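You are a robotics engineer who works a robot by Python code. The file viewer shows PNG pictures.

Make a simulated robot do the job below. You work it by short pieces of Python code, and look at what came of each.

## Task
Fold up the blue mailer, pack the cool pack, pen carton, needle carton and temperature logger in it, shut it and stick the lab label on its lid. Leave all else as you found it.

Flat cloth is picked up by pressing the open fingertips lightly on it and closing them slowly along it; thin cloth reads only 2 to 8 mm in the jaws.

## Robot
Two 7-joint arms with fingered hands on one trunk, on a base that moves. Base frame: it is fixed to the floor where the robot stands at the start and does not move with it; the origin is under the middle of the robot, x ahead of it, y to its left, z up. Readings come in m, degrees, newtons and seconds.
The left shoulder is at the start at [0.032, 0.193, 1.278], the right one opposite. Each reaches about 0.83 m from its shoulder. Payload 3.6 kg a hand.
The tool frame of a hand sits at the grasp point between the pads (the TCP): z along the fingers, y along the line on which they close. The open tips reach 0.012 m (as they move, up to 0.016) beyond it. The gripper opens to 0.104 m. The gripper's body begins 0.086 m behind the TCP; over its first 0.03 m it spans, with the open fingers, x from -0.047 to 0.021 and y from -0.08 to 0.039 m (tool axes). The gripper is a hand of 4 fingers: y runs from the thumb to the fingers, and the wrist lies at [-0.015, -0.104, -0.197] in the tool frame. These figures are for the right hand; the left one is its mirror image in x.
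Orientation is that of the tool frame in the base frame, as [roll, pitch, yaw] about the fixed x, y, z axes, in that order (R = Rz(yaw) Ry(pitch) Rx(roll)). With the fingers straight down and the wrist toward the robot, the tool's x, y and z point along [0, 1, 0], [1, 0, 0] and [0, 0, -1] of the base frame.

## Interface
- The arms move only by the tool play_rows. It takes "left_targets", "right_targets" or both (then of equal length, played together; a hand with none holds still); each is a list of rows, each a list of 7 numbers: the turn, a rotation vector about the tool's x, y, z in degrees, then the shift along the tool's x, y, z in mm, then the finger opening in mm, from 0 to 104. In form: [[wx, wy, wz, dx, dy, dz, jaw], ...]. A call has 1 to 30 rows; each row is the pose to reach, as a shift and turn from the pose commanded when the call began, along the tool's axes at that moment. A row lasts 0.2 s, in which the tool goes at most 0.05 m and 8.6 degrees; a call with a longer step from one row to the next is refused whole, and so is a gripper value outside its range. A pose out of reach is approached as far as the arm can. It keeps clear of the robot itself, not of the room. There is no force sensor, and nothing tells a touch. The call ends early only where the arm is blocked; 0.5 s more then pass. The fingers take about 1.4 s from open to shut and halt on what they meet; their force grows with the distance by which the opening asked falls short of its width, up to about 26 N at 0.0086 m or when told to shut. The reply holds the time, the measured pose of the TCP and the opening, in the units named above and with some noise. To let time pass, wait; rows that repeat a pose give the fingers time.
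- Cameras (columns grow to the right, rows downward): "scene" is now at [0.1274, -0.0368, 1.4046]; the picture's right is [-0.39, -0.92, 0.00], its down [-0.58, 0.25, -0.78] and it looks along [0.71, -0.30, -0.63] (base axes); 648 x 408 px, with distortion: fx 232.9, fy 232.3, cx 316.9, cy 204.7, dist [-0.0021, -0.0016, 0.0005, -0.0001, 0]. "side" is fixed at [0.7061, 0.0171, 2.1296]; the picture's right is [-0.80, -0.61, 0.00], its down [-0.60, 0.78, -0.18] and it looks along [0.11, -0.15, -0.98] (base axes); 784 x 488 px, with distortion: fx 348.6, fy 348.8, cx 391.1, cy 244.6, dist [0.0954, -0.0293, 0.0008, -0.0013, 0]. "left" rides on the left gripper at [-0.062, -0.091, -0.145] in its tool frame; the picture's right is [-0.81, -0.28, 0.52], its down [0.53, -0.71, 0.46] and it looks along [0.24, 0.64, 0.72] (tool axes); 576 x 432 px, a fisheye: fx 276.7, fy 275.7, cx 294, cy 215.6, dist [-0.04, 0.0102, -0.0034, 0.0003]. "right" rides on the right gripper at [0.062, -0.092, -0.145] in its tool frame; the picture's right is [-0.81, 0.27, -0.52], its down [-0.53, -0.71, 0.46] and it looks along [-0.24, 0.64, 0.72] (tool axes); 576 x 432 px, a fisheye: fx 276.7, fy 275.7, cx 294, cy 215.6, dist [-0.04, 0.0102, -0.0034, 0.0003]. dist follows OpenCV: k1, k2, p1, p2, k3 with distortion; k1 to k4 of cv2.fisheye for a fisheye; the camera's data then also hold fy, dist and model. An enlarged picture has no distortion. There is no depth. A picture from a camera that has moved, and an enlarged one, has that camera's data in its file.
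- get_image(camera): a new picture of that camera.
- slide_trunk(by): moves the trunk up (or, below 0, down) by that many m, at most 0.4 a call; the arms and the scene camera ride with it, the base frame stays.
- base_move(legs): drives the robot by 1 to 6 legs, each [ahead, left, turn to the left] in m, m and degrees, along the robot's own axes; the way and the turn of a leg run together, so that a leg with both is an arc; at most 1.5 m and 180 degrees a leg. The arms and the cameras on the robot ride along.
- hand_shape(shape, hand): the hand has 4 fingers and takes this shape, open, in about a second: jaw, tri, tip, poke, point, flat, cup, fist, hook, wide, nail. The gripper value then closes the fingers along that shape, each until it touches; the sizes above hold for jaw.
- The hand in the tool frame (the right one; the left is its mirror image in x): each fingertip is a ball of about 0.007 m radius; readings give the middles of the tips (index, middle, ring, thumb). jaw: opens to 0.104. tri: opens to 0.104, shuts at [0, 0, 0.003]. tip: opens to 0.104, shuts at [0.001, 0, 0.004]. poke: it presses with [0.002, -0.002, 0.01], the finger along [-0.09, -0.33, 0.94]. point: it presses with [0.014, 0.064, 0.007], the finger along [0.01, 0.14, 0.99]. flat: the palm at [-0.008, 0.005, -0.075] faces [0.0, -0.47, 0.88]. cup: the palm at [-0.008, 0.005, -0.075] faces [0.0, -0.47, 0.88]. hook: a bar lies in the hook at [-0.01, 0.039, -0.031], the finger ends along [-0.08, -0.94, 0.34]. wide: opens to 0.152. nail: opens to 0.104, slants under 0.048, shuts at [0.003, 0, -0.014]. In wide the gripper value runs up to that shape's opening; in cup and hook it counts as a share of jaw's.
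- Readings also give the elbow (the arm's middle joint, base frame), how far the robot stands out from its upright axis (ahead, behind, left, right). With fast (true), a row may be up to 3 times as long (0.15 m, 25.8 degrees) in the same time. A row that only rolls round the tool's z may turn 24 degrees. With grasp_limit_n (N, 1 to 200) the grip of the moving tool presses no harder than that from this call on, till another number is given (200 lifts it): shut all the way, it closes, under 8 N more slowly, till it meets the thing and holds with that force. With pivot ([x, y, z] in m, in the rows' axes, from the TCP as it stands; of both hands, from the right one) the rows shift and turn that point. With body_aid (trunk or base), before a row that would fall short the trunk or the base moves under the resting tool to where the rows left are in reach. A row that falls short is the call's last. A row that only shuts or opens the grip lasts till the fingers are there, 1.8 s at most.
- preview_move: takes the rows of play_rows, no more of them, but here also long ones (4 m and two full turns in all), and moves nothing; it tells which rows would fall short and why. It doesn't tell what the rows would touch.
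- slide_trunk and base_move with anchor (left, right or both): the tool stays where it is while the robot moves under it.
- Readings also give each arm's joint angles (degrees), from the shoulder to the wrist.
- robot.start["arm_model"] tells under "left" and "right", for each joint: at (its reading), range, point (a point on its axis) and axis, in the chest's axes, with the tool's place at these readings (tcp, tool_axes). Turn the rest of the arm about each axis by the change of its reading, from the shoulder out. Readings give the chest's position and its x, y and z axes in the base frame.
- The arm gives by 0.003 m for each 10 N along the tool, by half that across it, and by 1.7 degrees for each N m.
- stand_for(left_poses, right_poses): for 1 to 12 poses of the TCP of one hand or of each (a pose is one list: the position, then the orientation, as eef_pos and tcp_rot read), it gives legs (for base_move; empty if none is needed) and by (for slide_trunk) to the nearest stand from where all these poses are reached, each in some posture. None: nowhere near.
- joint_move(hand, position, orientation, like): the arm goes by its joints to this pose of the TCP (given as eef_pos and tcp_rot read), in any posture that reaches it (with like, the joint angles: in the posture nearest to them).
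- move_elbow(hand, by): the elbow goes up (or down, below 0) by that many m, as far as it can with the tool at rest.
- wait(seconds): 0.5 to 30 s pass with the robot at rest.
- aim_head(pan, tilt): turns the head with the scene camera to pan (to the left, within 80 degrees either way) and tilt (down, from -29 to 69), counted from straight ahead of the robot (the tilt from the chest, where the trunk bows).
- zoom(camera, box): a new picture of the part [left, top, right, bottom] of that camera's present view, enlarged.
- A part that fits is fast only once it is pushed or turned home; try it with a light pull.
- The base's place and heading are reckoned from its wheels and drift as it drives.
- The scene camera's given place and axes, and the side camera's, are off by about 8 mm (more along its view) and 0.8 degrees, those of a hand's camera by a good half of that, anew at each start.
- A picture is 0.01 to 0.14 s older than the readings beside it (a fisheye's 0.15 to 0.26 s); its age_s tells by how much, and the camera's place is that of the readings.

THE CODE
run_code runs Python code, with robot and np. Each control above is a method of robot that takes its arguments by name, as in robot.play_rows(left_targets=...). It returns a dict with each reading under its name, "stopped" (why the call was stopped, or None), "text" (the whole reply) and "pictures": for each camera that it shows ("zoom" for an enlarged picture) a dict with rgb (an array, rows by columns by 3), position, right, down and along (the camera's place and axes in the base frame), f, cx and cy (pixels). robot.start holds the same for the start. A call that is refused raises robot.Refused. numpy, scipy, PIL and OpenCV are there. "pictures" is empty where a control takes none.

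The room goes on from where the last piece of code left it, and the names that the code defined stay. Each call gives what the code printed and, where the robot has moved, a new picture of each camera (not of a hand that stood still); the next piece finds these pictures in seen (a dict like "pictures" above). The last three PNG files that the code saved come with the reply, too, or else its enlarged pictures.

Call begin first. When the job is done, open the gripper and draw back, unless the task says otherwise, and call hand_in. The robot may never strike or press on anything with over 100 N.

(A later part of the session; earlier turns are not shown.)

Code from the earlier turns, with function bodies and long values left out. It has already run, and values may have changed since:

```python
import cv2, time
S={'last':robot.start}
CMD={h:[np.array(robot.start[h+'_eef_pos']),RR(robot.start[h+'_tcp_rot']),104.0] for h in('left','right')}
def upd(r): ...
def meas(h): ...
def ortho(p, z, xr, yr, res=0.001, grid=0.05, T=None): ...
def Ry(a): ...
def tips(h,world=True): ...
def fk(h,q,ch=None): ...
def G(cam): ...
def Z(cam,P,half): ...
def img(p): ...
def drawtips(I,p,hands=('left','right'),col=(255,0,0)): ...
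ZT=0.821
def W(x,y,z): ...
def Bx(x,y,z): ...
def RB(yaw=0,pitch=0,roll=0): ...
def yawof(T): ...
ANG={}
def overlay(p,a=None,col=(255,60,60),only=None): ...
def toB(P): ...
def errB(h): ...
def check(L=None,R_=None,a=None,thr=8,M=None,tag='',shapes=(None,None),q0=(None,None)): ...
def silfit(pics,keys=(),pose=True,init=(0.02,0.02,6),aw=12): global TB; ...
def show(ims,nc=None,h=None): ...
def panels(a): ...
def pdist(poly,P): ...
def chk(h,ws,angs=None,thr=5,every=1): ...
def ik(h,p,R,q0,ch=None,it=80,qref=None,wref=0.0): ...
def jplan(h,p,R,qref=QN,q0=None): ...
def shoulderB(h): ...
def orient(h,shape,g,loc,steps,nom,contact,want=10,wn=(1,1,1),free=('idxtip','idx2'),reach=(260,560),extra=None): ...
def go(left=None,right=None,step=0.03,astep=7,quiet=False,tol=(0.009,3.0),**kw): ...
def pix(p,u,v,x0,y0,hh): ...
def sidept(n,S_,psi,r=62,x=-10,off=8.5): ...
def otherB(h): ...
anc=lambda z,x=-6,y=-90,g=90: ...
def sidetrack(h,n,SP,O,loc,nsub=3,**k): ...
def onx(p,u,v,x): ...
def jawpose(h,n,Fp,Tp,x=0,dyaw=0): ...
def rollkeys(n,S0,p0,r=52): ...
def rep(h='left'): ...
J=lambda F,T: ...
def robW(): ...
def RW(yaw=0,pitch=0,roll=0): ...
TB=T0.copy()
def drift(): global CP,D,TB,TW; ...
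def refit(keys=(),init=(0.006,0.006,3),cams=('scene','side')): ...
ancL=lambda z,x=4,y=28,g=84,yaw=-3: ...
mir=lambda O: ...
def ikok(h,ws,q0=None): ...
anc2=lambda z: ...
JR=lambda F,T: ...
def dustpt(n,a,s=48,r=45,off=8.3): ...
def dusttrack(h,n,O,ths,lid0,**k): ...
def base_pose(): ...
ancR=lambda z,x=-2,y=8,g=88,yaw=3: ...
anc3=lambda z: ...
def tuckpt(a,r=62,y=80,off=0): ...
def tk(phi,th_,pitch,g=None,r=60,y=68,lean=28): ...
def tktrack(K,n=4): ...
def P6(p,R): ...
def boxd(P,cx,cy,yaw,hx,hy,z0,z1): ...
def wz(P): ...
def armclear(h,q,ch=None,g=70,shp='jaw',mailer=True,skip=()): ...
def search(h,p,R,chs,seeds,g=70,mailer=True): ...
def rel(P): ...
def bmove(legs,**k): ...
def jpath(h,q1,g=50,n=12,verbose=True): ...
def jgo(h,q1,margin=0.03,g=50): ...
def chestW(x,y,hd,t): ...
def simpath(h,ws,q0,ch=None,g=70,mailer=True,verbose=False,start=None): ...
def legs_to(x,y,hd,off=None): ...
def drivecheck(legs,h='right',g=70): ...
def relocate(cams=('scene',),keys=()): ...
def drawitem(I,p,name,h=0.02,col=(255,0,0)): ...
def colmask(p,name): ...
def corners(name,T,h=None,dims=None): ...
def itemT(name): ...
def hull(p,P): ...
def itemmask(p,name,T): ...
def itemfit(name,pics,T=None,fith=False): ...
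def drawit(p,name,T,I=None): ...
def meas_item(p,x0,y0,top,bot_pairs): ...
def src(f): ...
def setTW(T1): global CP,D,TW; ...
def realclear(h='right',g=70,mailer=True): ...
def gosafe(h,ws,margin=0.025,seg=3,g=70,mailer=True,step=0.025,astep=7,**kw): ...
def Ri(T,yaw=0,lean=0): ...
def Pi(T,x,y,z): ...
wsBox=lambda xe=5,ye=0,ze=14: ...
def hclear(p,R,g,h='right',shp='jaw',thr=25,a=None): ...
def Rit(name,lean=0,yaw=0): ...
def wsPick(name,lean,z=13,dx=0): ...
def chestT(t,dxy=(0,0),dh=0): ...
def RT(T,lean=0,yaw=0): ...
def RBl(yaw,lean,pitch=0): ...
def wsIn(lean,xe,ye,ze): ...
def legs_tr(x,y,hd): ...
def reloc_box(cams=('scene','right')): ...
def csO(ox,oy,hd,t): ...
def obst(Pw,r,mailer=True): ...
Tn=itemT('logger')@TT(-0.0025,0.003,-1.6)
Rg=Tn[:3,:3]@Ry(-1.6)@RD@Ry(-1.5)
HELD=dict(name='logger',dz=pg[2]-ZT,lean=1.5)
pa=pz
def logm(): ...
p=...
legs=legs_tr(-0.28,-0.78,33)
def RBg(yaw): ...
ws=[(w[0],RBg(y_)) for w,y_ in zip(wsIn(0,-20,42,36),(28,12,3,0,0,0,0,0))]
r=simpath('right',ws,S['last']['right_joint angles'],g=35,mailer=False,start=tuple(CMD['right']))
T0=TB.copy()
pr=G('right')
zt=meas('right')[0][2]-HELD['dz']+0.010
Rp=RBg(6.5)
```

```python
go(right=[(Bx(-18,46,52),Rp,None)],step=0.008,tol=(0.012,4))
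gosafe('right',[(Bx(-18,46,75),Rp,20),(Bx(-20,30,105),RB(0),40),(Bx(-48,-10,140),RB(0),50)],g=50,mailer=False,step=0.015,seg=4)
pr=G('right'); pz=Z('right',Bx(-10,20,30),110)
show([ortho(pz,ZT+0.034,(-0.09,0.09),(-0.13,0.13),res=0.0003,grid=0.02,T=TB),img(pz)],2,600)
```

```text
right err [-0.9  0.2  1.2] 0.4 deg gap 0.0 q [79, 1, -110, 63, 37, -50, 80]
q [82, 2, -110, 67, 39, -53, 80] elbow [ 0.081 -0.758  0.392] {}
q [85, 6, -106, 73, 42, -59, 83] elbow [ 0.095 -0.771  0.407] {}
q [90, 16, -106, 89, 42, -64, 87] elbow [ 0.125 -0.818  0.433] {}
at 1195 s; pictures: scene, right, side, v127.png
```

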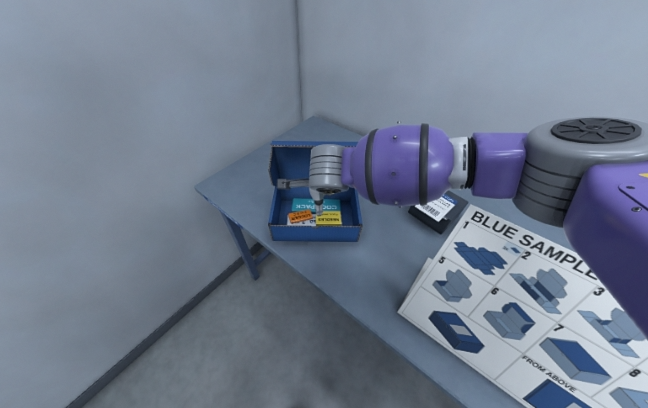

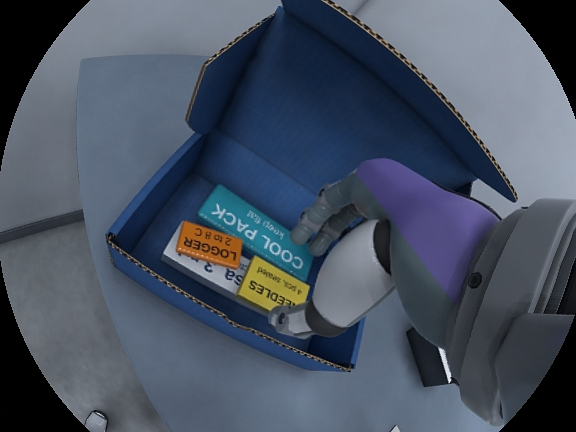

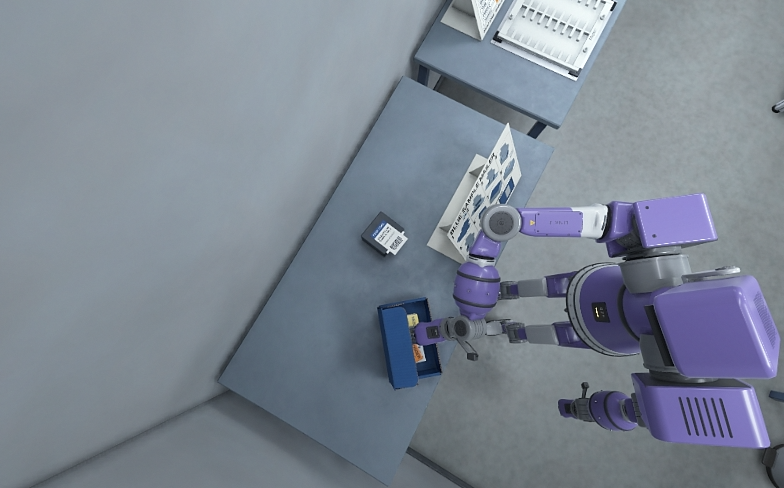

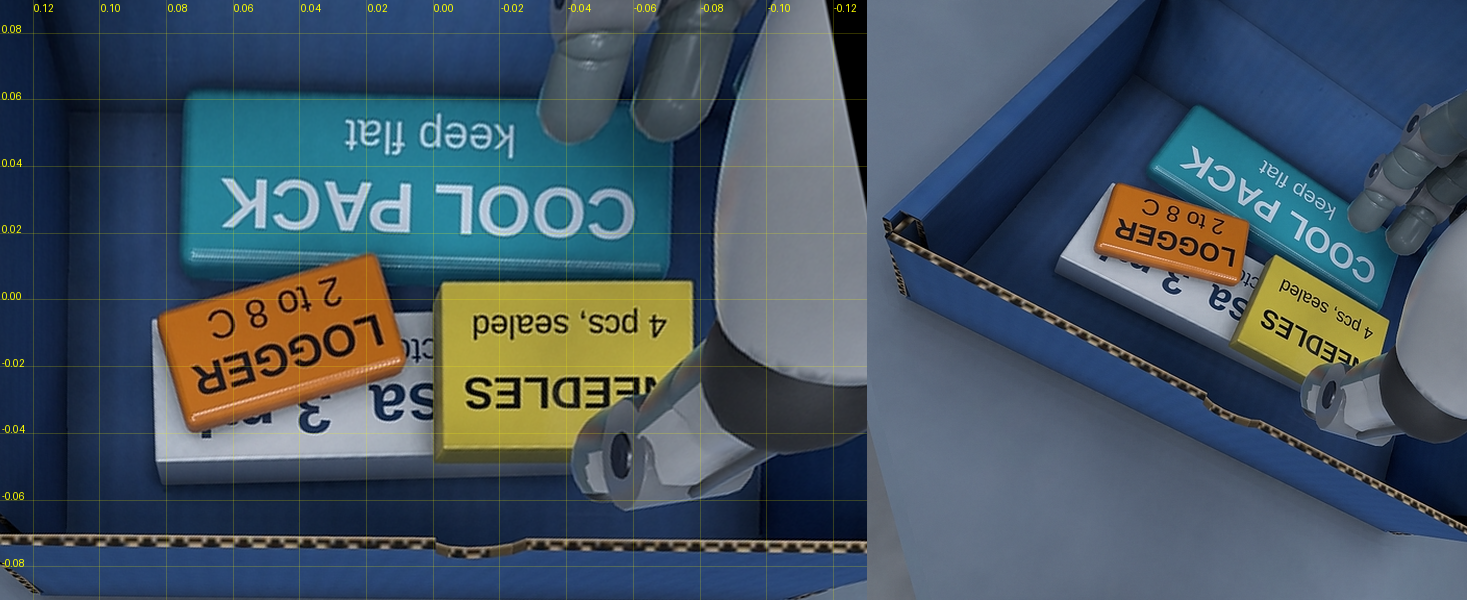

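```python
gosafe('right',[(Bx(-72,0,178),RB(0),50),(Bx(-85,-10,230),RB(0),50)],g=50,mailer=False,step=0.03,seg=5,grasp_limit_n=200)
prA=G('right'); zl=Z('right',Bx(40,116,130),70)
gosafe('right',[(Bx(-85,-30,270),RB(3),50),(Bx(-75,-120,325),RB(12),50),(Bx(-10,-260,350),RB(28),50)],g=50,mailer=False,step=0.04,astep=8,seg=5)
refit(keys=('lid','tuck','DL','DR'),cams=('scene','right','side'),init=(0.003,0.003,1))
a=Z('scene',Bx(30,116,130),34); b=Z('scene',Bx(30,-116,130),34)
show([img(a),img(b)],2,600); show([img(Z('side',Bx(0,0,100),60)),img(zl)],2,700)
print({k:np.round(v,1).tolist() for k,v in panels(ANG)[0].items() if k in('DL','DR','tuck','lid','IL','IR','F')})
```

```text
q [94, 17, -105, 97, 45, -70, 90] elbow [ 0.129 -0.821  0.456] {}
q [99, 21, -102, 105, 50, -74, 89] elbow [ 0.137 -0.838  0.487] {}
q [103, 26, -99, 108, 55, -74, 82] elbow [ 0.144 -0.865  0.507] {}
q [109, 42, -98, 110, 67, -64, 58] elbow [ 0.15  -0.957  0.533] {}
q [107, 50, -92, 82, 95, -58, -1] elbow [ 0.144 -0.999  0.52 ] {}
silfit W [ 0.1721 -0.4371] yaw 38.2 {'lid': 3.8, 'tuck': 63.2, 'DL': 87.4, 'DR': 92.0}
{'F': [[-81.0, -123.0, 1.5], [-83.9, -123.0, 83.5], [-83.9, 123.0, 83.5], [-81.0, 123.0, 1.5]], 'lid': [[81.0, -114.0, 84.4], [70.4, -114.0, 243.1], [70.4, 114.0, 243.1], [81.0, 114.0, 84.4]], 'tuck': [[71.0, -110.0, 242.2], [14.8, -110.0, 266.0], [3.8, -102.0, 270.7], [0.1, -88.0, 272.2], [0.1, 88.0, 272.2], [3.8, 102.0, 270.7], [14.8, 110.0, 266.0], [71.0, 110.0, 242.2]], 'DL': [[81.8, 113.0, 86.5], [63.5, 113.8, 90.3], [42.7, 114.7, 102.9], [20.1, 115.7, 125.5], [3.5, 116.4, 150.4], [-0.3, 116.4, 206.3], [71.7, 113.0, 237.2]], 'IL': [[-79.0, 121.0, 84.5], [-75.0, 121.0, 3.5], [75.0, 121.0, 3.5], [79.0, 121.0, 84.5]], 'DR': [[81.9, -113.0, 86.5], [63.6, -112.4, 90.3], [42.7, -111.7, 102.9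], [20.2, -111.0, 125.5], [3.5, -110.5, 150.4], [-0.2, -110.5, 206.3], [71.8, -113.0, 237.2]], 'IR': [[-79.0, -121.0, 84.5], [-75.0, -121.0, 3.5], [75.0, -121.0, 3.5], [79.0, -121.0, 84.5]]}
at 1199 s; pictures: scene, right, side, v128.png, v129.png
```

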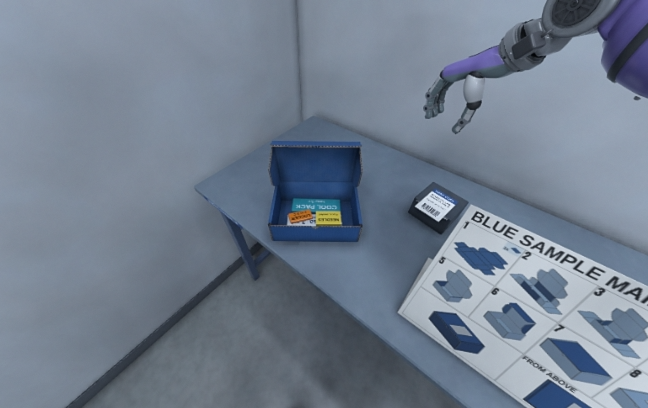

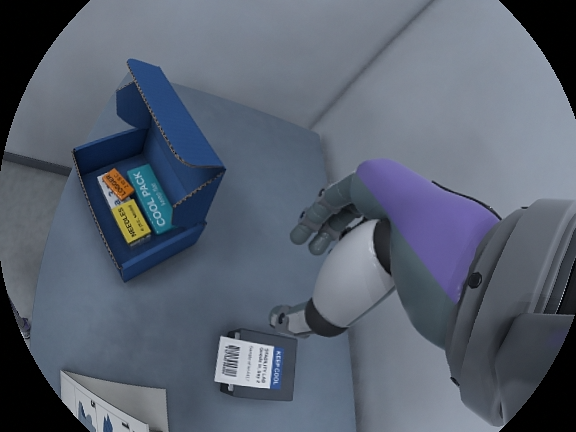

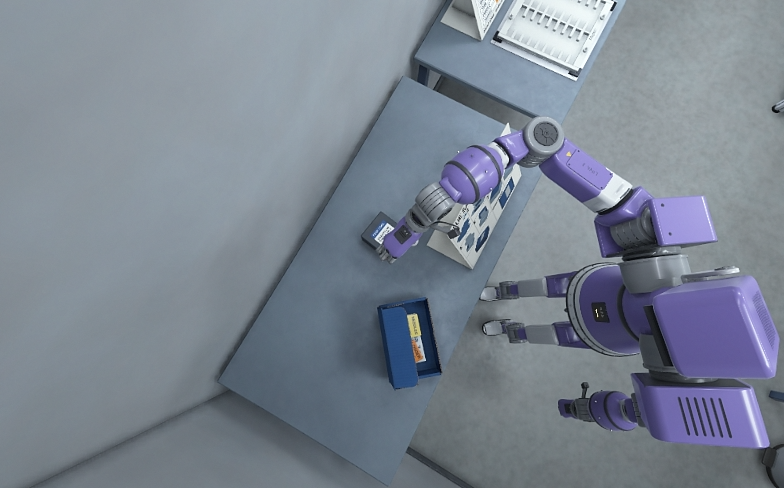

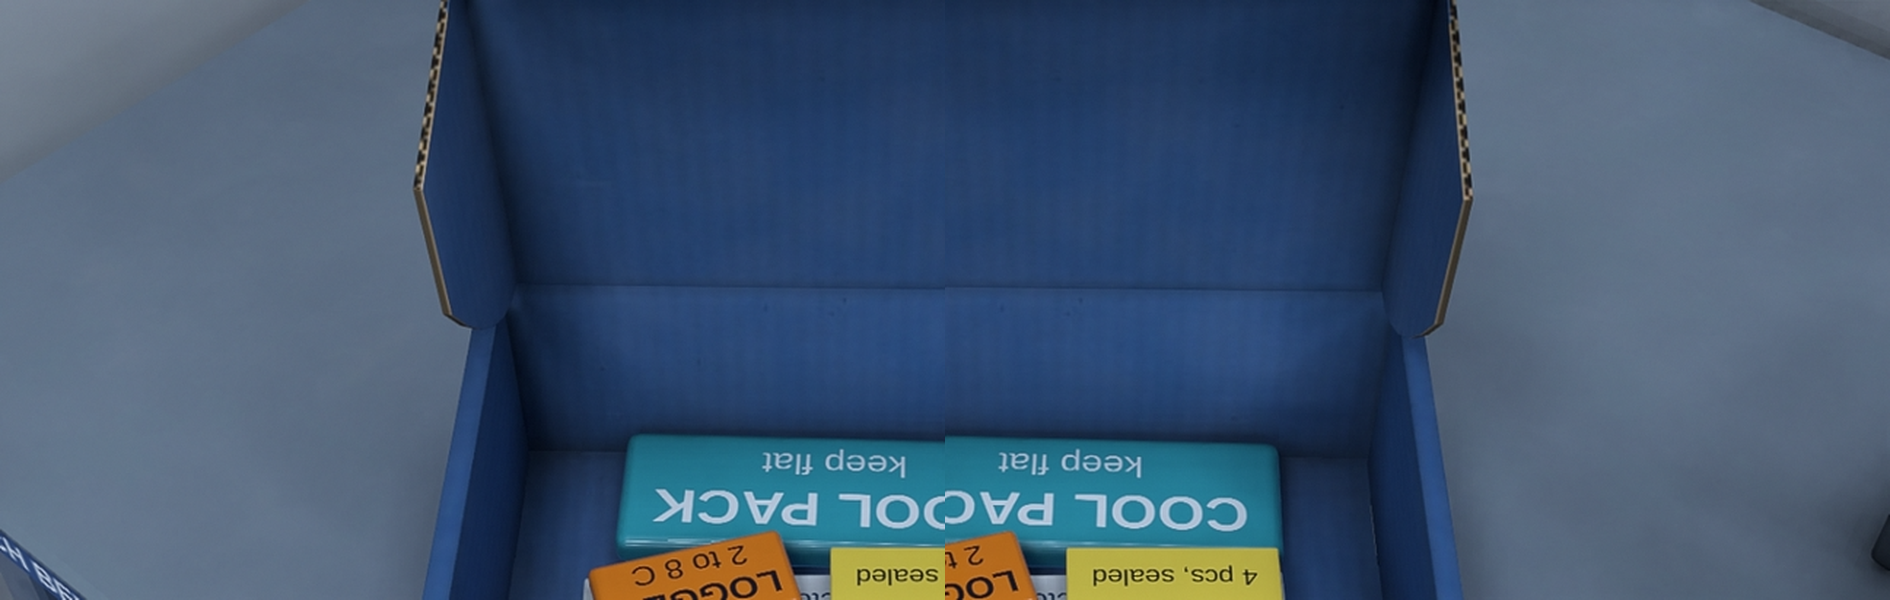

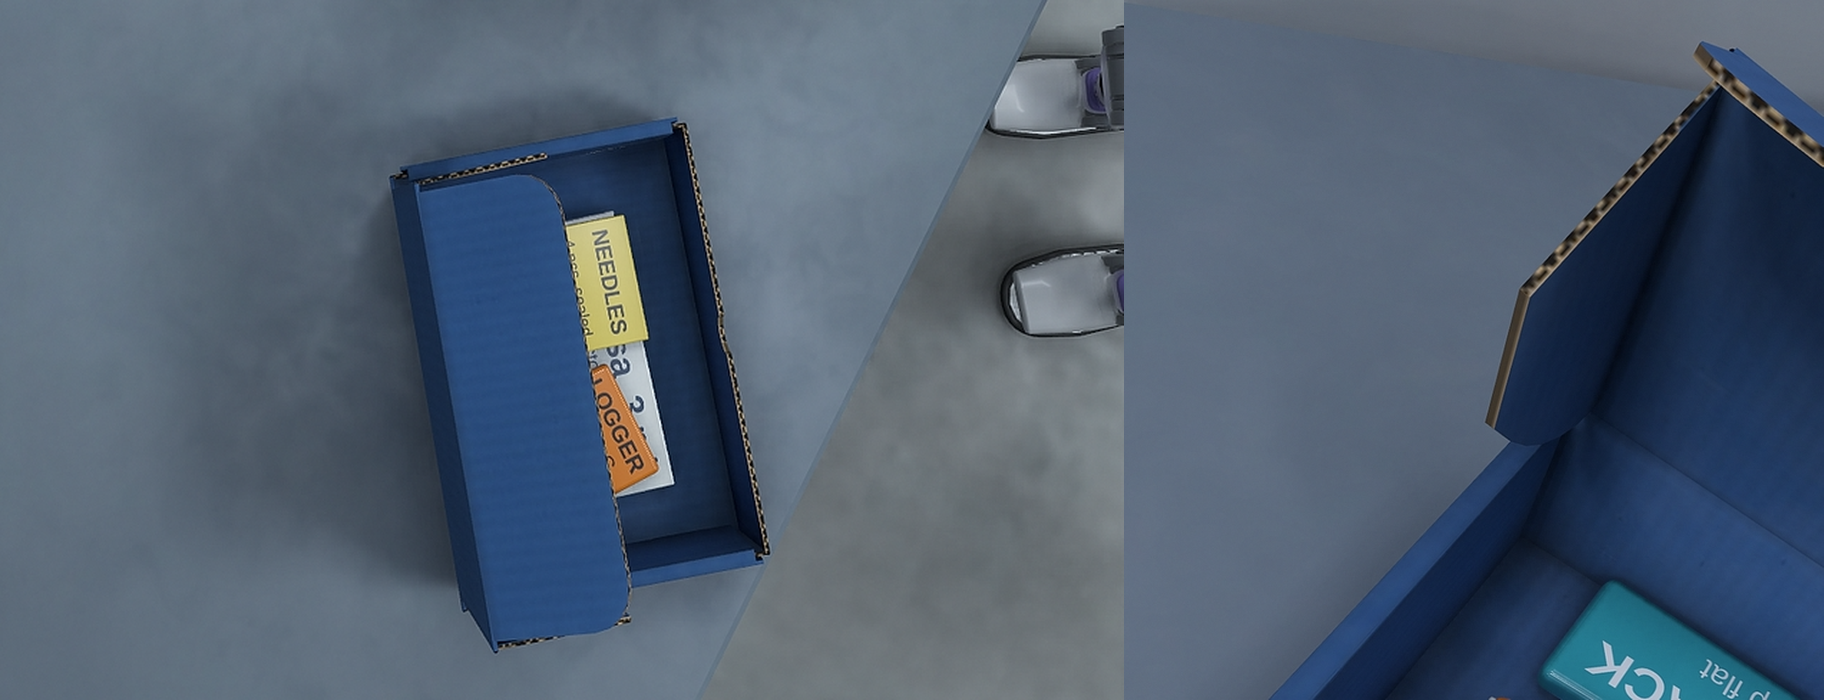

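```python
HX,HZ=81.0,84.4
def lidgeo(phi,th):
    f,g_=np.radians(phi),np.radians(phi-th); C=np.array([HX-158.3*np.cos(f),HZ+158.3*np.sin(f)]); d=np.array([-np.cos(g_),np.sin(g_)]); n=np.array([np.sin(g_),np.cos(g_)])
    return C,d,n   # crease, tuck direction, outward normal
def angs(phi,th): a=dict(ANG); a['lid']=90-phi; a['tuck']=th; return a
def thumbpose(phi,th,r,pitch,g=70,off=0,dx=0,y=0):
    C,d,n=lidgeo(phi,th); c=C+d*r+n*(8.5+off); R=RB(0,pitch)
    return (Bx(c[0]+dx,y,c[1])-R@np.array([0,-(g/2+7)*0.001,0.003]),R,g)
PATH=[(86,63,0),(78,64,0),(70,66,2),(62,68,5),(55,70,8),(50,77,10),(45,85,13),(40,93,16),(36,100,19),(31,105,22),(27,105,24),(23,103.5,25),(20,101,25)]
def rr_(phi,th,pitch): return 54-7*np.radians((23-(phi-th))-pitch)
wsL=[thumbpose(p,t,rr_(p,t,pi),pi) for p,t,pi in PATH]
for (p,t,pi),w in zip(PATH,wsL):
    C,d,n=lidgeo(p,t); print(p,t,'r %.0f'%rr_(p,t,pi),'tip',(C+77*d).round(),'TCP',toB(w[0])[0].round(),hclear(w[0],w[1],70,'left',thr=14,a=angs(p,t)))
def backpose(x=91,y=-10,z=66,lean=-14,yaw=87.3):
    R=RB(yaw)@Ry(-lean); return (Bx(x,y-60,z)-R@np.array([0,-0.060,0.002]),R,104)
for yaw in(87.3,92.7):
    w=backpose(yaw=yaw); print(yaw,toB(w[0]+np.array([[6,59,3],[-11,59,4],[0,-60,2]])*0.001@w[1].T).round(1).tolist())
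for p,t in((86,63),(70,66),(55,70),(27,105)): print(p,hclear(*backpose(),thr=40,a=angs(p,t)))
```

```text
86 63 r 54 tip [ -1. 272.] TCP [ 66.   0. 274.]  tuck:thbtip 0
78 64 r 53 tip [-27. 258.] TCP [ 41.   0. 263.]  tuck:thbtip 0
70 66 r 52 tip [-50. 239.] TCP [ 18.  -0. 250.]  tuck:thbtip 1
62 68 r 51 tip [-70. 216.] TCP [ -3.  -0. 234.]  tuck:thbtip 1
55 70 r 50 tip [-84. 194.] TCP [-19.   0. 218.]  tuck:thbtip 1
50 77 r 49 tip [-89. 171.] TCP [-28.   0. 201.]  tuck:thbtip 2
45 85 r 48 tip [-90. 147.] TCP [-33.   0. 184.]  tuck:thbtip 2
40 93 r 47 tip [-87. 125.] TCP [-36.   0. 168.]  tuck:thbtip 2
36 100 r 46 tip [-81. 108.] TCP [-36.  -0. 157.]  tuck:thbtip 2
31 105 r 45 tip [-76.  92.] TCP [-37.   0. 144.]  lid:midtip 13 tuck:thbtip 2
27 105 r 45 tip [-76.  81.] TCP [-40.  -0. 134.]  lid:midtip 11 tuck:thbtip 2
23 103.5 r 44 tip [-77.  70.] TCP [-44.  -0. 124.]  F:thbtip 12 lid:midtip 9 tuck:thbtip 2
20 101 r 44 tip [-80.  62.] TCP [-46.   0. 117.]  F:thbtip 4 lid:midtip 6 tuck:thbtip 2
87.3 [[90.5, 49.2, 66.5], [106.8, 48.4, 61.4], [91.0, -70.0, 66.0]]
92.7 [[79.3, 48.6, 66.5], [95.6, 49.3, 61.4], [91.0, -70.0, 66.0]]
86  B:idxtip 1 lid:cam -15 tuck:cam -12 DR:cam -18
70  B:idxtip 1 lid:idx2 4 tuck:cam 12 DR:cam 10
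55  B:idxtip 1 lid:idx2 4 DR:thb2 38
27  B:idxtip 1 lid:idx2 4 DR:thb2 38
at 1199 s; pictures: none, as the robot has not moved
```

```python
qR=S['last']['right_joint angles']; qL=S['last']['left_joint angles']
wsR=lambda y=-10,lean=-20:[(Bx(190,-200,250),backpose(lean=lean)[1]),(Bx(150,y,160),backpose(lean=lean)[1]),backpose(x=115,y=y,z=70,lean=lean),backpose(y=y,lean=lean)]
print(hclear(*backpose(lean=-20),thr=40,a=angs(55,70)))
for cs in [(-0.14,-0.65,40,0.025),(-0.14,-0.65,50,0.025),(-0.14,-0.58,40,0.025),(-0.14,-0.58,50,0.025),(-0.14,-0.52,45,0.025),(-0.14,-0.70,50,0.025),(-0.12,-0.60,50,-0.02),(-0.16,-0.62,60,0.025)]:
    ch=chestW(*cs)
    rR=simpath('right',wsR(),[110,50,-95,82,95,-58,-20],ch=ch,g=104,mailer=False)
    outL=[]
    for seed in([50,30,-30,110,0,-70,0],[90,40,80,110,-40,-70,-60],[70,30,40,110,-20,-70,-30]):
        rL=simpath('left',wsL,seed,ch=ch,g=70,mailer=False)
        if rL: outL.append((rL[1],rL[0],rL[2][0],rL[2][-1]))
    print(cs,'\n  R',None if rR is None else (rR[0],rR[1],rR[2][-1]),'\n  L',max(outL) if outL else None)
```

```text
B:idxtip 1 lid:idx2 6 DR:thb2 38
(-0.14, -0.65, 40, 0.025) 
  R None 
  L (2, (0.164, 'card', 'cam', 12), [39, -20, -28, 112, -22, -113, 17], [-1, 7, -54, 123, -51, -70, 50])
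(-0.14, -0.65, 50, 0.025) 
  R None 
  L (2, (0.164, 'card', 'cam', 12), [48, -15, -42, 105, -4, -112, 32], [15, 11, -69, 119, -43, -77, 57])
(-0.14, -0.58, 40, 0.025) 
  R None 
  L None
(-0.14, -0.58, 50, 0.025) 
  R ((0.06, 'bwall', 'wrist', 0), 17, [75, 49, -98, 78, 127, -55, -63]) 
  L None
(-0.14, -0.52, 45, 0.025) 
  R ((0.06, 'bwall', 'wrist', 0), 15, [75, 52, -99, 83, 126, -56, -65]) 
  L None
(-0.14, -0.7, 50, 0.025) 
  R None 
  L (5, (0.164, 'card', 'cam', 12), [50, -11, -37, 102, 0, -108, 29], [16, 15, -63, 120, -36, -72, 55])
(-0.12, -0.6, 50, -0.02) 
  R ((0.06, 'bwall', 'wrist', 0), 16, [88, 50, -94, 85, 122, -56, -52]) 
  L None
(-0.16, -0.62, 60, 0.025) 
  R ((0.06, 'bwall', 'wrist', 0), 16, [75, 56, -98, 75, 133, -54, -66]) 
  L (2, (0.164, 'card', 'cam', 12), [55, -21, -55, 94, 5, -106, 42], [34, 4, -91, 111, -34, -86, 70])
at 1199 s; pictures: none, as the robot has not moved
```

```python
wsR=lambda y=-25,lean=-18:[(Bx(130,-170,190),backpose(lean=lean)[1]),backpose(x=115,y=y-30,z=110,lean=lean),backpose(x=110,y=y,z=70,lean=lean),backpose(y=y,lean=lean)]
for cs in [(-0.14,-0.65,40,0.025),(-0.14,-0.65,50,0.025),(-0.14,-0.60,45,0.025),(-0.16,-0.62,55,0.025),(-0.16,-0.66,60,0.025),(-0.14,-0.70,55,0.025),(-0.13,-0.66,50,-0.02),(-0.18,-0.58,55,0.025)]:
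    ch=chestW(*cs)
    rR=simpath('right',wsR(),[110,50,-95,82,95,-58,-20],ch=ch,g=104,mailer=False)
    outL=[]
    for seed in([110,30,-100,110,55,-70,80],[90,10,-90,110,30,-80,80],[130,30,-120,110,70,-60,100]):
        rL=simpath('left',wsL,seed,ch=ch,g=70,mailer=False)
        if rL: outL.append((rL[1],rL[0],rL[2][0],rL[2][-1]))
    print(cs,'\n  R',None if rR is None else (rR[0],rR[1],rR[2][-1]),'\n  L',max(outL) if outL else None)
```

```text
(-0.14, -0.65, 40, 0.025) 
  R ((0.073, 'card', 'upper', 3), 30, [76, 23, -94, 51, 126, -65, -68]) 
  L (4, (0.164, 'card', 'cam', 12), [107, 18, -100, 112, 57, -83, 97], [86, 1, -133, 123, 10, -111, 137])
(-0.14, -0.65, 50, 0.025) 
  R ((0.086, 'card', 'upper', 3), 33, [76, 39, -96, 65, 128, -57, -64]) 
  L (10, (0.164, 'card', 'cam', 12), [106, 8, -99, 105, 57, -79, 92], [87, -6, -133, 119, 8, -105, 132])
(-0.14, -0.6, 45, 0.025) 
  R ((0.091, 'card', 'upper', 3), 34, [76, 41, -97, 71, 126, -57, -65]) 
  L (3, (0.164, 'card', 'cam', 12), [107, 6, -99, 109, 57, -85, 100], [87, -15, -134, 118, 19, -112, 142])
(-0.16, -0.62, 55, 0.025) 
  R ((0.103, 'card', 'upper', 3), 31, [76, 51, -98, 72, 131, -55, -67]) 
  L (11, (0.164, 'card', 'cam', 12), [91, -3, -85, 97, 46, -91, 81], [75, -7, -123, 113, -1, -103, 116])
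(-0.16, -0.66, 60, 0.025) 
  R ((0.1, 'card', 'upper', 3), 30, [76, 51, -98, 69, 133, -54, -67]) 
  L (19, (0.164, 'card', 'cam', 12), [92, -4, -86, 92, 48, -84, 74], [75, -2, -120, 112, -4, -95, 110])
(-0.14, -0.7, 55, 0.025) 
  R ((0.08, 'card', 'upper', 3), 33, [76, 37, -94, 58, 129, -58, -64]) 
  L (21, (0.164, 'card', 'cam', 12), [92, 8, -85, 98, 49, -84, 73], [73, 11, -117, 118, -9, -93, 107])
(-0.13, -0.66, 50, -0.02) 
  R ((0.055, 'card', 'upper', 3), 33, [89, 41, -93, 73, 123, -59, -55]) 
  L (8, (0.164, 'card', 'cam', 12), [136, 7, -111, 107, 73, -65, 95], [117, -15, -137, 128, 25, -101, 151])
(-0.18, -0.58, 55, 0.025) 
  R ((0.105, 'table', 'ring0', 3), 30, [76, 57, -100, 74, 133, -56, -72]) 
  L (7, (0.164, 'card', 'cam', 12), [91, -11, -85, 92, 45, -92, 82], [75, -16, -124, 107, 5, -105, 118])
at 1199 s; pictures: none, as the robot has not moved
```

```python
legs=legs_to(-0.27,-0.75,58); print(legs); 
ch=chestW(-0.27,-0.75,58,0.028)
print('right hand after turn',wz(fk('right',qR,ch)[0][None]).round(3)); drivecheck(legs,g=50)
QS=[qL,[-25,25,-5,95,0,-30,0],[-5,35,-25,125,10,-50,15],[50,30,-55,118,30,-75,45],[98,15,-88,104,52,-82,73]]
for a,b in zip(QS[:-1],QS[1:]):
    for t in(0.33,0.66,1):
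        q=np.array(a)+(np.array(b)-np.array(a))*t; P,R_,pts,_=fk('left',q,ch); o=armclear('left',q,ch); k=min(o,key=lambda k_:o[k_][0])
        print(q.round().astype(int).tolist(),wz(P[None])[0].round(2),k,round(o[k][0],3))
```

```text
[[0, 0, np.float64(24.720411309505423)], [np.float64(0.0363542727062703), np.float64(0.011584906196010082), 0]]
right hand after turn [[ 0.22  -0.376  0.344]]
drive worst (0.055, 'mailer', 'midtip', [0, 0, np.float64(24.720411309505423)], np.float64(0.55))
[-20, 20, -3, 59, 1, -24, 0] [-0.6  -0.53 -0.26] table 0.495
[-23, 22, -4, 77, 1, -27, 0] [-0.52 -0.46 -0.22] table 0.449
[-25, 25, -5, 95, 0, -30, 0] [-0.44 -0.41 -0.14] table 0.375
[-18, 28, -12, 105, 3, -37, 5] [-0.34 -0.38 -0.09] table 0.291
[-12, 32, -18, 115, 7, -43, 10] [-0.26 -0.38 -0.02] table 0.233
[-5, 35, -25, 125, 10, -50, 15] [-0.2  -0.4   0.05] mailer 0.179
[13, 33, -35, 123, 17, -58, 25] [-0.12 -0.39  0.09] mailer 0.107
[31, 32, -45, 120, 23, -66, 35] [-0.07 -0.38  0.14] mailer 0.074
[50, 30, -55, 118, 30, -75, 45] [-0.03 -0.38  0.19] mailer 0.089
[66, 25, -66, 113, 37, -77, 54] [ 0.01 -0.4   0.23] mailer 0.048
[82, 20, -77, 109, 45, -80, 63] [ 0.04 -0.41  0.26] mailer 0.03
[98, 15, -88, 104, 52, -82, 73] [ 0.05 -0.4   0.3 ] mailer 0.029
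at 1199 s; pictures: none, as the robot has not moved
```

```python
gosafe('right',[(W(0.30,-0.80,ZT+0.39),RW(80),60)],g=60,step=0.035,seg=6)
legs=legs_tr(-0.34,-0.80,58); print(legs); assert drivecheck(legs,g=60)>0.06
bmove(legs); upd(robot.aim_head(pan=-15,tilt=45))
QS=[[-25,25,-5,95,0,-30,0],[-5,35,-25,125,10,-50,15],[50,30,-55,118,30,-75,45],[110,17,-92,104,58,-78,73]]
for q in QS:
    jgo('left',q,margin=0.05)
print(wz(meas('left')[0][None]),wz(meas('right')[0][None]))
```

```text
q [108, 72, -84, 90, 110, -72, -28] elbow [ 0.099 -1.106  0.512] {}
[[np.float64(-0.058122621870488424), np.float64(0.021974224711365207), 0], [0, 0, np.float64(24.720411309505423)]]
drive worst (0.104, 'mailer', 'ringtip', [0, 0, np.float64(24.720411309505423)], np.float64(1.0))
stopped None (array([-0.339, -0.802,  1.311]), np.float64(58.3))
jpath worst (0.442, 'table', 'palm', np.float64(1.0))
None [-25.0, 24.4, -4.4, 95.5, 0.4, -30.4, -1.0] [-0.0608, -0.0702, 0.6792]
jpath worst (0.255, 'mailer', 'mid1', np.float64(1.0))
None [-5.1, 34.8, -24.9, 124.7, 10.3, -50.1, 14.5] [0.174, -0.0148, 0.8697]
jpath worst (0.137, 'mailer', 'idxtip', np.float64(0.82))
None [48.5, 29.1, -53.1, 118.1, 29.4, -75.9, 43.4] [0.3329, 0.0315, 1.0209]
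jpath worst (0.119, 'mailer', 'mid2', np.float64(0.64))
None [107.7, 17.1, -89.4, 103.7, 56.9, -79.7, 71.4] [0.4111, 0.0495, 1.1856]
[[-0.0227 -0.4218  0.3646]] [[ 0.1944 -0.5688  0.3907]]
at 1213 s; pictures: scene, right, left, side
```

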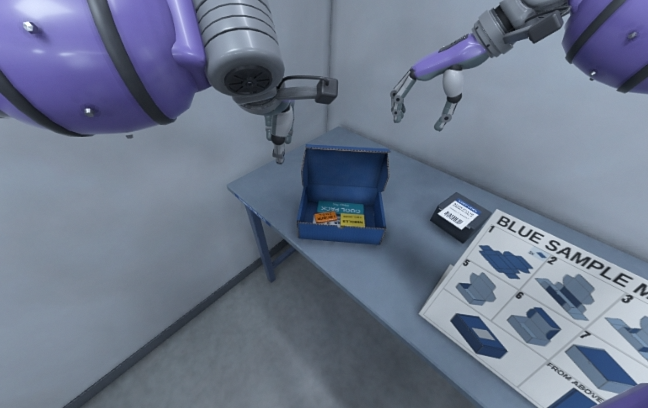

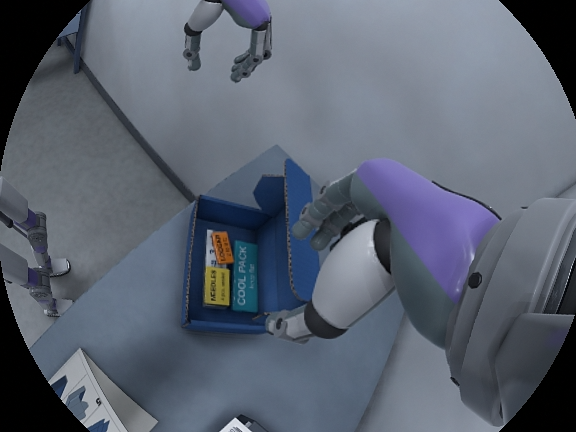

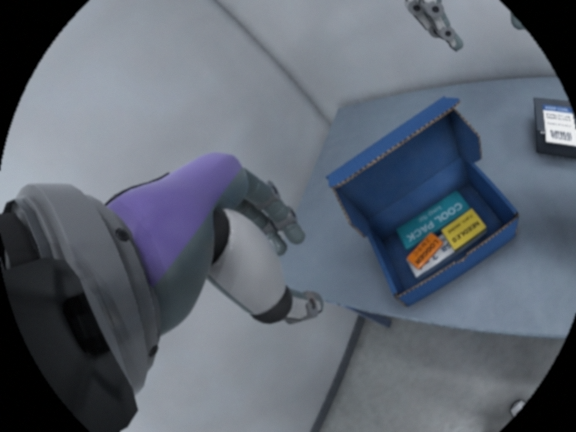

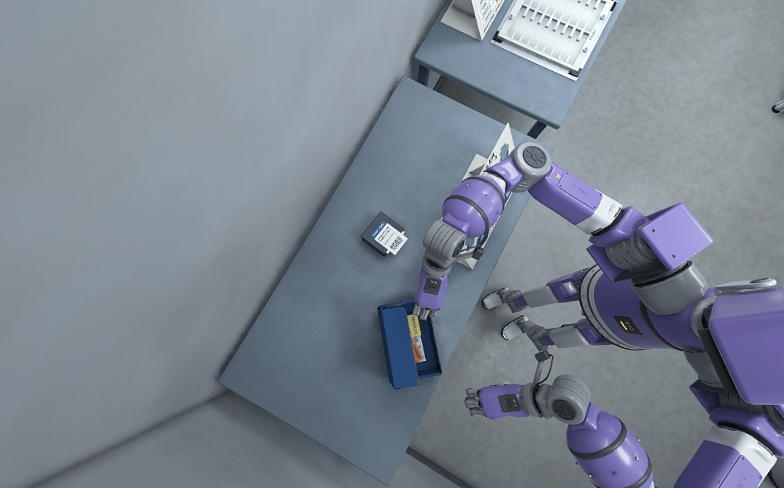

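```python
legs=legs_tr(-0.155,-0.69,58)[:1]; print(legs)
assert drivecheck(legs,'right',60)>0.05 and drivecheck(legs,'left',50)>0.05
bmove(legs); upd(robot.aim_head(pan=-18,tilt=55))
reloc_box(cams=('scene','right','left'))
refit(keys=('lid','tuck'),cams=('scene','right','left'),init=(0.002,0.002,0.7))
print(toB(meas('left')[0]),toB(meas('right')[0]))
show([overlay(G('scene')),overlay(G('left')),overlay(G('right'))],3,432)
```

```text
[[np.float64(0.1902347946753159), np.float64(-0.09866274498982895), 0]]
drive worst (0.095, 'mailer', 'midtip', [np.float64(0.1902347946753159), np.float64(-0.09866274498982895), 0], np.float64(0.18))
drive worst (0.066, 'mailer', 'thbtip', [np.float64(0.1902347946753159), np.float64(-0.09866274498982895), 0], np.float64(0.82))
stopped None (array([-0.155, -0.691,  1.311]), np.float64(58.2))
silfit W [ 0.1675 -0.4344] yaw 38.4 {}
shift [-0.005   0.0019  0.    ] yaw 0.22
silfit W [ 0.1672 -0.4344] yaw 38.5 {'lid': 3.8, 'tuck': 62.5}
[[ 68.7971 100.7526 364.7   ]] [[ 146.9687 -152.3455  391.2   ]]
at 1216 s; pictures: scene, right, left, side, v130.png
```

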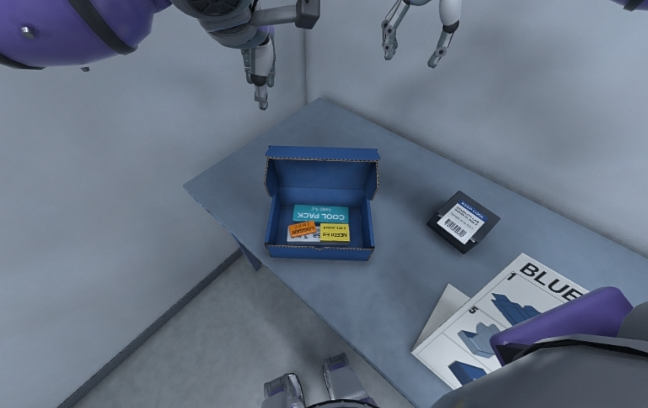

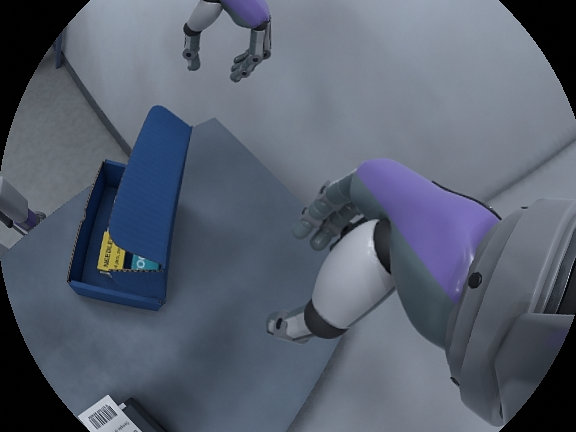

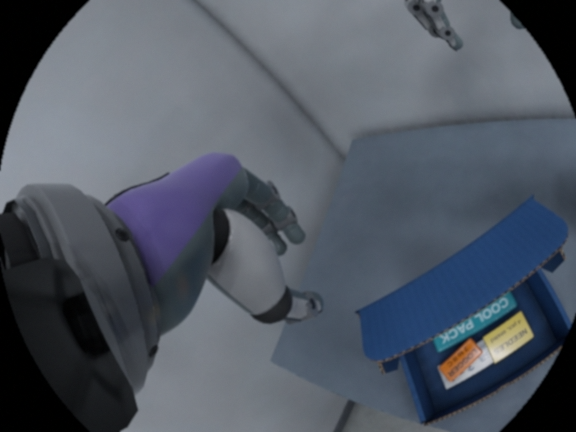

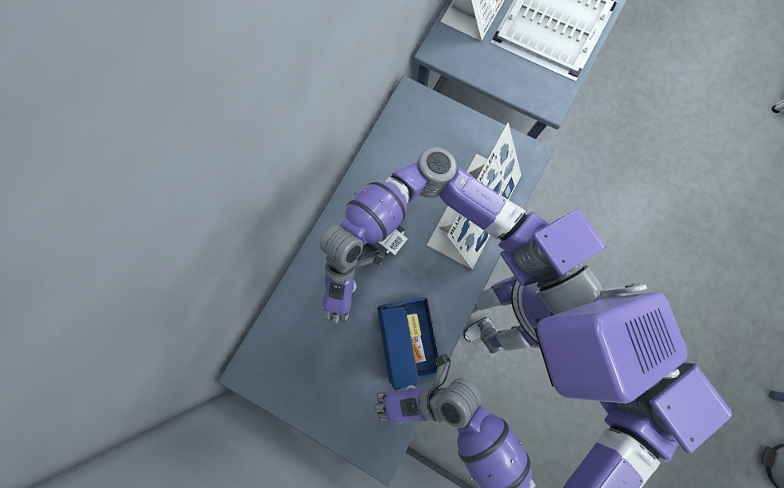

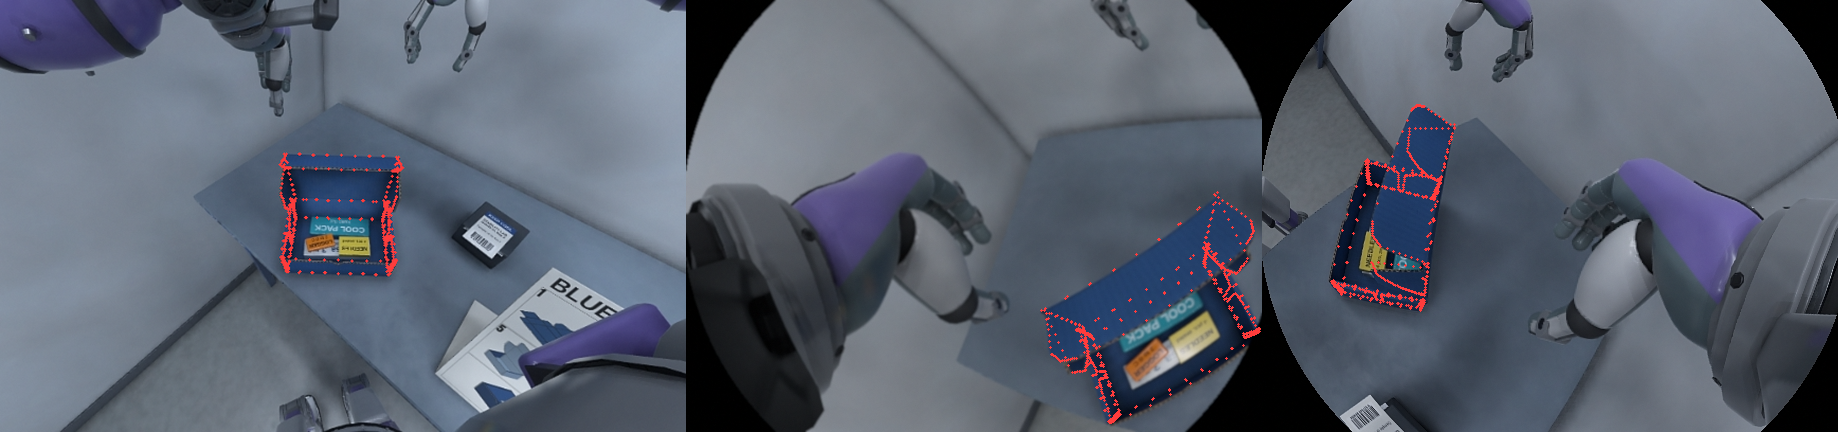

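```python
Rb=backpose(lean=-20)[1]
wsR0=[(Bx(150,-190,260),Rb,104),(Bx(135,-175,120),Rb,104)]
r=simpath('right',wsR0+wsR()[1:],S['last']['right_joint angles'],g=104,mailer=False,start=tuple(CMD['right'])); print(r); assert r[0][0]>0.04
for w in wsR0: print(hclear(w[0],w[1],104,thr=60))
gosafe('right',wsR0,g=104,mailer=False,step=0.035,seg=5,grasp_limit_n=200)
wsL=[thumbpose(p,t,rr_(p,t,pi),pi) for p,t,pi in PATH]
w0=thumbpose(86.2,62.5,54,0,off=12)
ws=[(w0[0]+[0,0,0.05],w0[1],70),w0]
r=simpath('left',ws+wsL,S['last']['left_joint angles'],g=70,mailer=False,start=tuple(CMD['left'])); print(r)
check(w0,None,thr=15)
gosafe('left',ws,g=70,mailer=False,step=0.025,seg=5,grasp_limit_n=200)
print(toB(tips('left')).round(1).tolist())
pz=Z('right',Bx(30,0,200),110); show([drawtips(overlay(pz),pz),drawtips(overlay(G('left')),G('left'),('left',))],2,600)
```

```text
((0.083, 'card', 'upper', 4), 23, [[92, 55, -87, 48, 130, -92, -69], [76, 49, -88, 41, 133, -81, -80], [77, 45, -90, 58, 129, -65, -65], [73, 39, -90, 52, 129, -62, -67], [73, 42, -91, 60, 128, -58, -65]])

 B:idxtip 52 lid:idxtip 44 BR:idxtip 54 DR:idxtip 43 SR:idxtip 52 TR:idxtip 54 IR:idxtip 54
q [90, 55, -84, 48, 128, -93, -68] elbow [ 0.327 -0.733  0.46 ] {}
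q [74, 49, -84, 41, 130, -82, -80] elbow [ 0.311 -0.711  0.397] {}
((0.167, 'card', 'cam', 14), 23, [[104, 2, -88, 91, 61, -79, 72], [100, 2, -93, 92, 56, -76, 75], [99, 2, -94, 93, 55, -76, 77], [98, 4, -95, 99, 53, -78, 81], [97, 5, -97, 106, 48, -80, 87], [96, 6, -100, 112, 41, -82, 94], [94, 6, -103, 117, 34, -84, 99], [92, 6, -106, 118, 29, -85, 102], [90, 5, -110, 119, 22, -87, 105], [87, 5, -114, 119, 16, -88, 108], [86, 4, -116, 118, 11, -89, 110], [84, 3, -120, 117, 5, -90, 112], [82, 3, -122, 116, 1, -91, 114], [81, 2, -124, 115, -1, -92, 115], [80, 2, -124, 114, -2, -92, 116]])
 L q=[100, 2, -92, 92, 56, -76, 75] |tuck:thbtip 13
q [104, 2, -89, 91, 61, -79, 72] elbow [-0.131 -0.32   0.522] {}
q [99, 2, -92, 91, 55, -76, 75] elbow [-0.13  -0.318  0.492] {}
[[113.5, -5.8, 282.0], [113.5, 11.2, 282.1], [114.2, 26.9, 285.7], [28.3, -0.1, 281.8]]
at 1222 s; pictures: scene, right, left, side, v131.png
```

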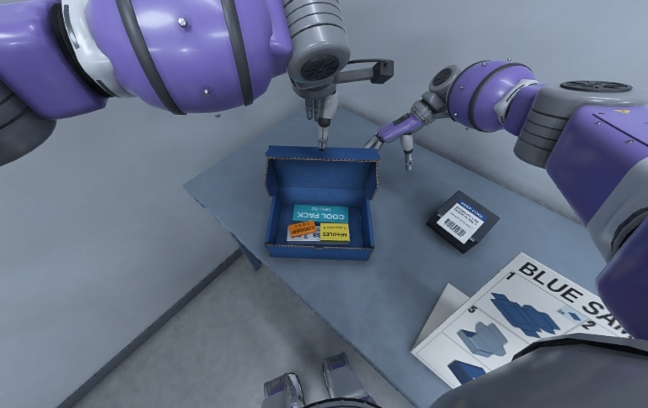

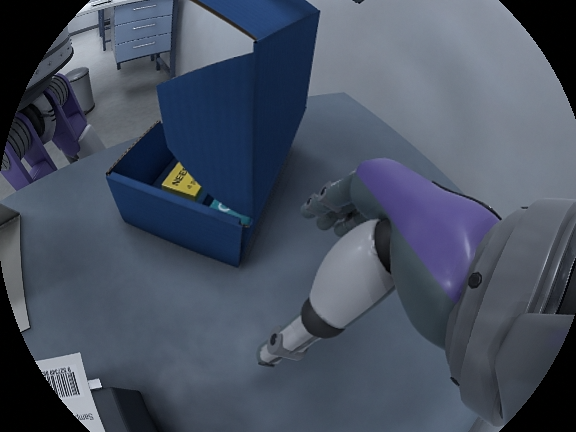

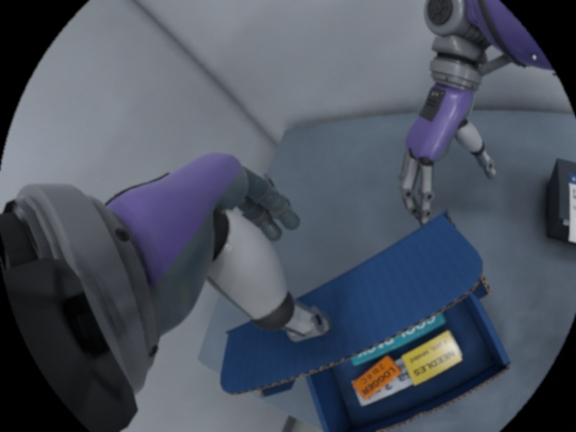

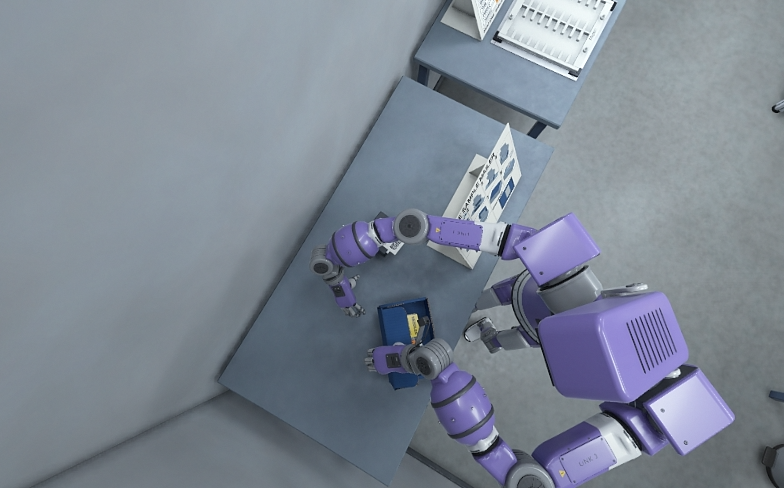

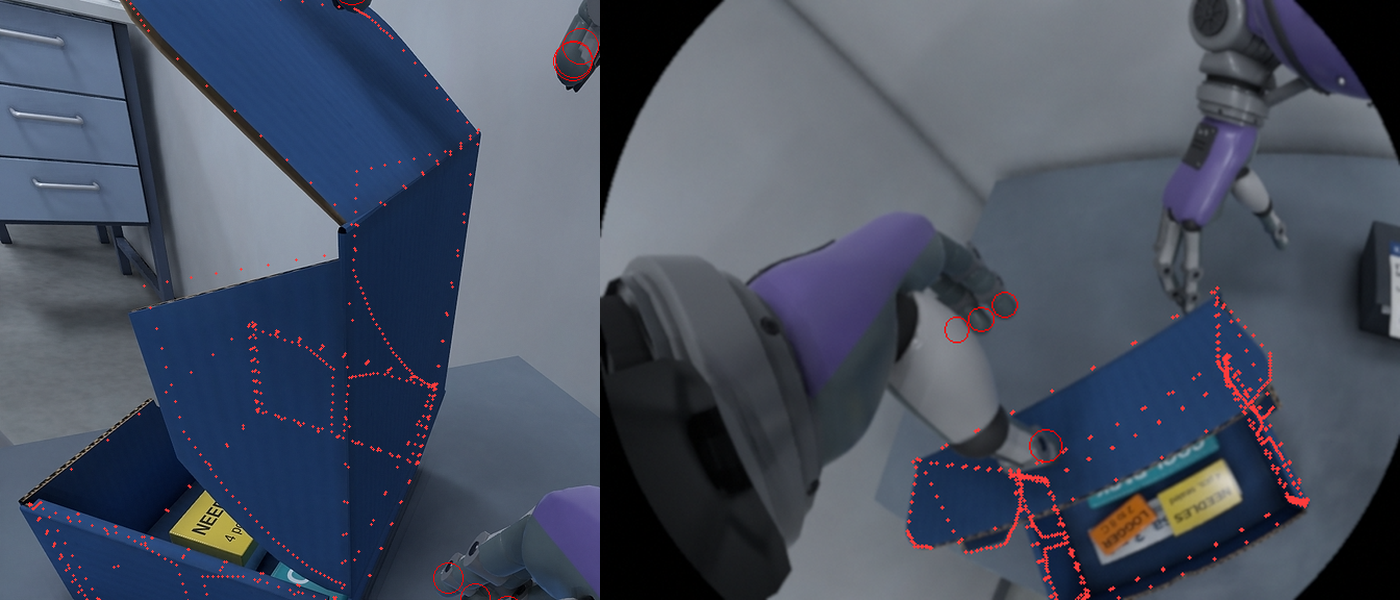

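```python
def look(keys=('lid','tuck'),pose=False,P=None,half=130):
    pr=G('right'); ps=G('scene'); pl=G('left')
    silfit([pr,ps,pl],keys=keys,pose=pose,init=(0.003,0.003,1),aw=4)
    t=toB(tips('left'))[3]; C,d,n=lidgeo(90-ANG['lid'],ANG['tuck']); v=t[[0,2]]-C
    print('phi %.1f theta %.1f'%(90-ANG['lid'],ANG['tuck']),'thumb',t.round(1),'r %.1f off %.1f'%(v@d,v@n-8.5),'tip',(C+77*d).round(1),'errL',errB('left'),'errR',errB('right'))
    pz=Z('right',Bx(0,-60,150) if P is None else P,half); zs=Z('scene',Bx(0,0,120),75)
    show([drawtips(overlay(pz,only=('lid','tuck','F','B','SR')),pz),img(zs)],2,640)
go(left=[thumbpose(86.2,62.5,54,0,off=2)],step=0.006,quiet=True)
go(left=[thumbpose(85,64,54,0)],step=0.004,quiet=True)
go(left=[wsL[1]],step=0.006,quiet=True); go(left=[wsL[2]],step=0.006)
ANG['lid']=20; ANG['tuck']=66; look()
```

```text
left err [1.7 0.2 1.4] 0.2 deg gap 0.0685 q [96, 5, -96, 106, 47, -80, 87]
silfit W [ 0.1672 -0.4344] yaw 38.5 {'lid': 20.9, 'tuck': 63.5}
phi 69.1 theta 63.5 thumb [-23.6   0.1 246.1] r 49.1 off 0.6 tip [-52.2 239.7] errL [1.7 0.2 1.4] errR [0.4 0.5 0.7]
at 1231 s; pictures: scene, left, side, v132.png
```

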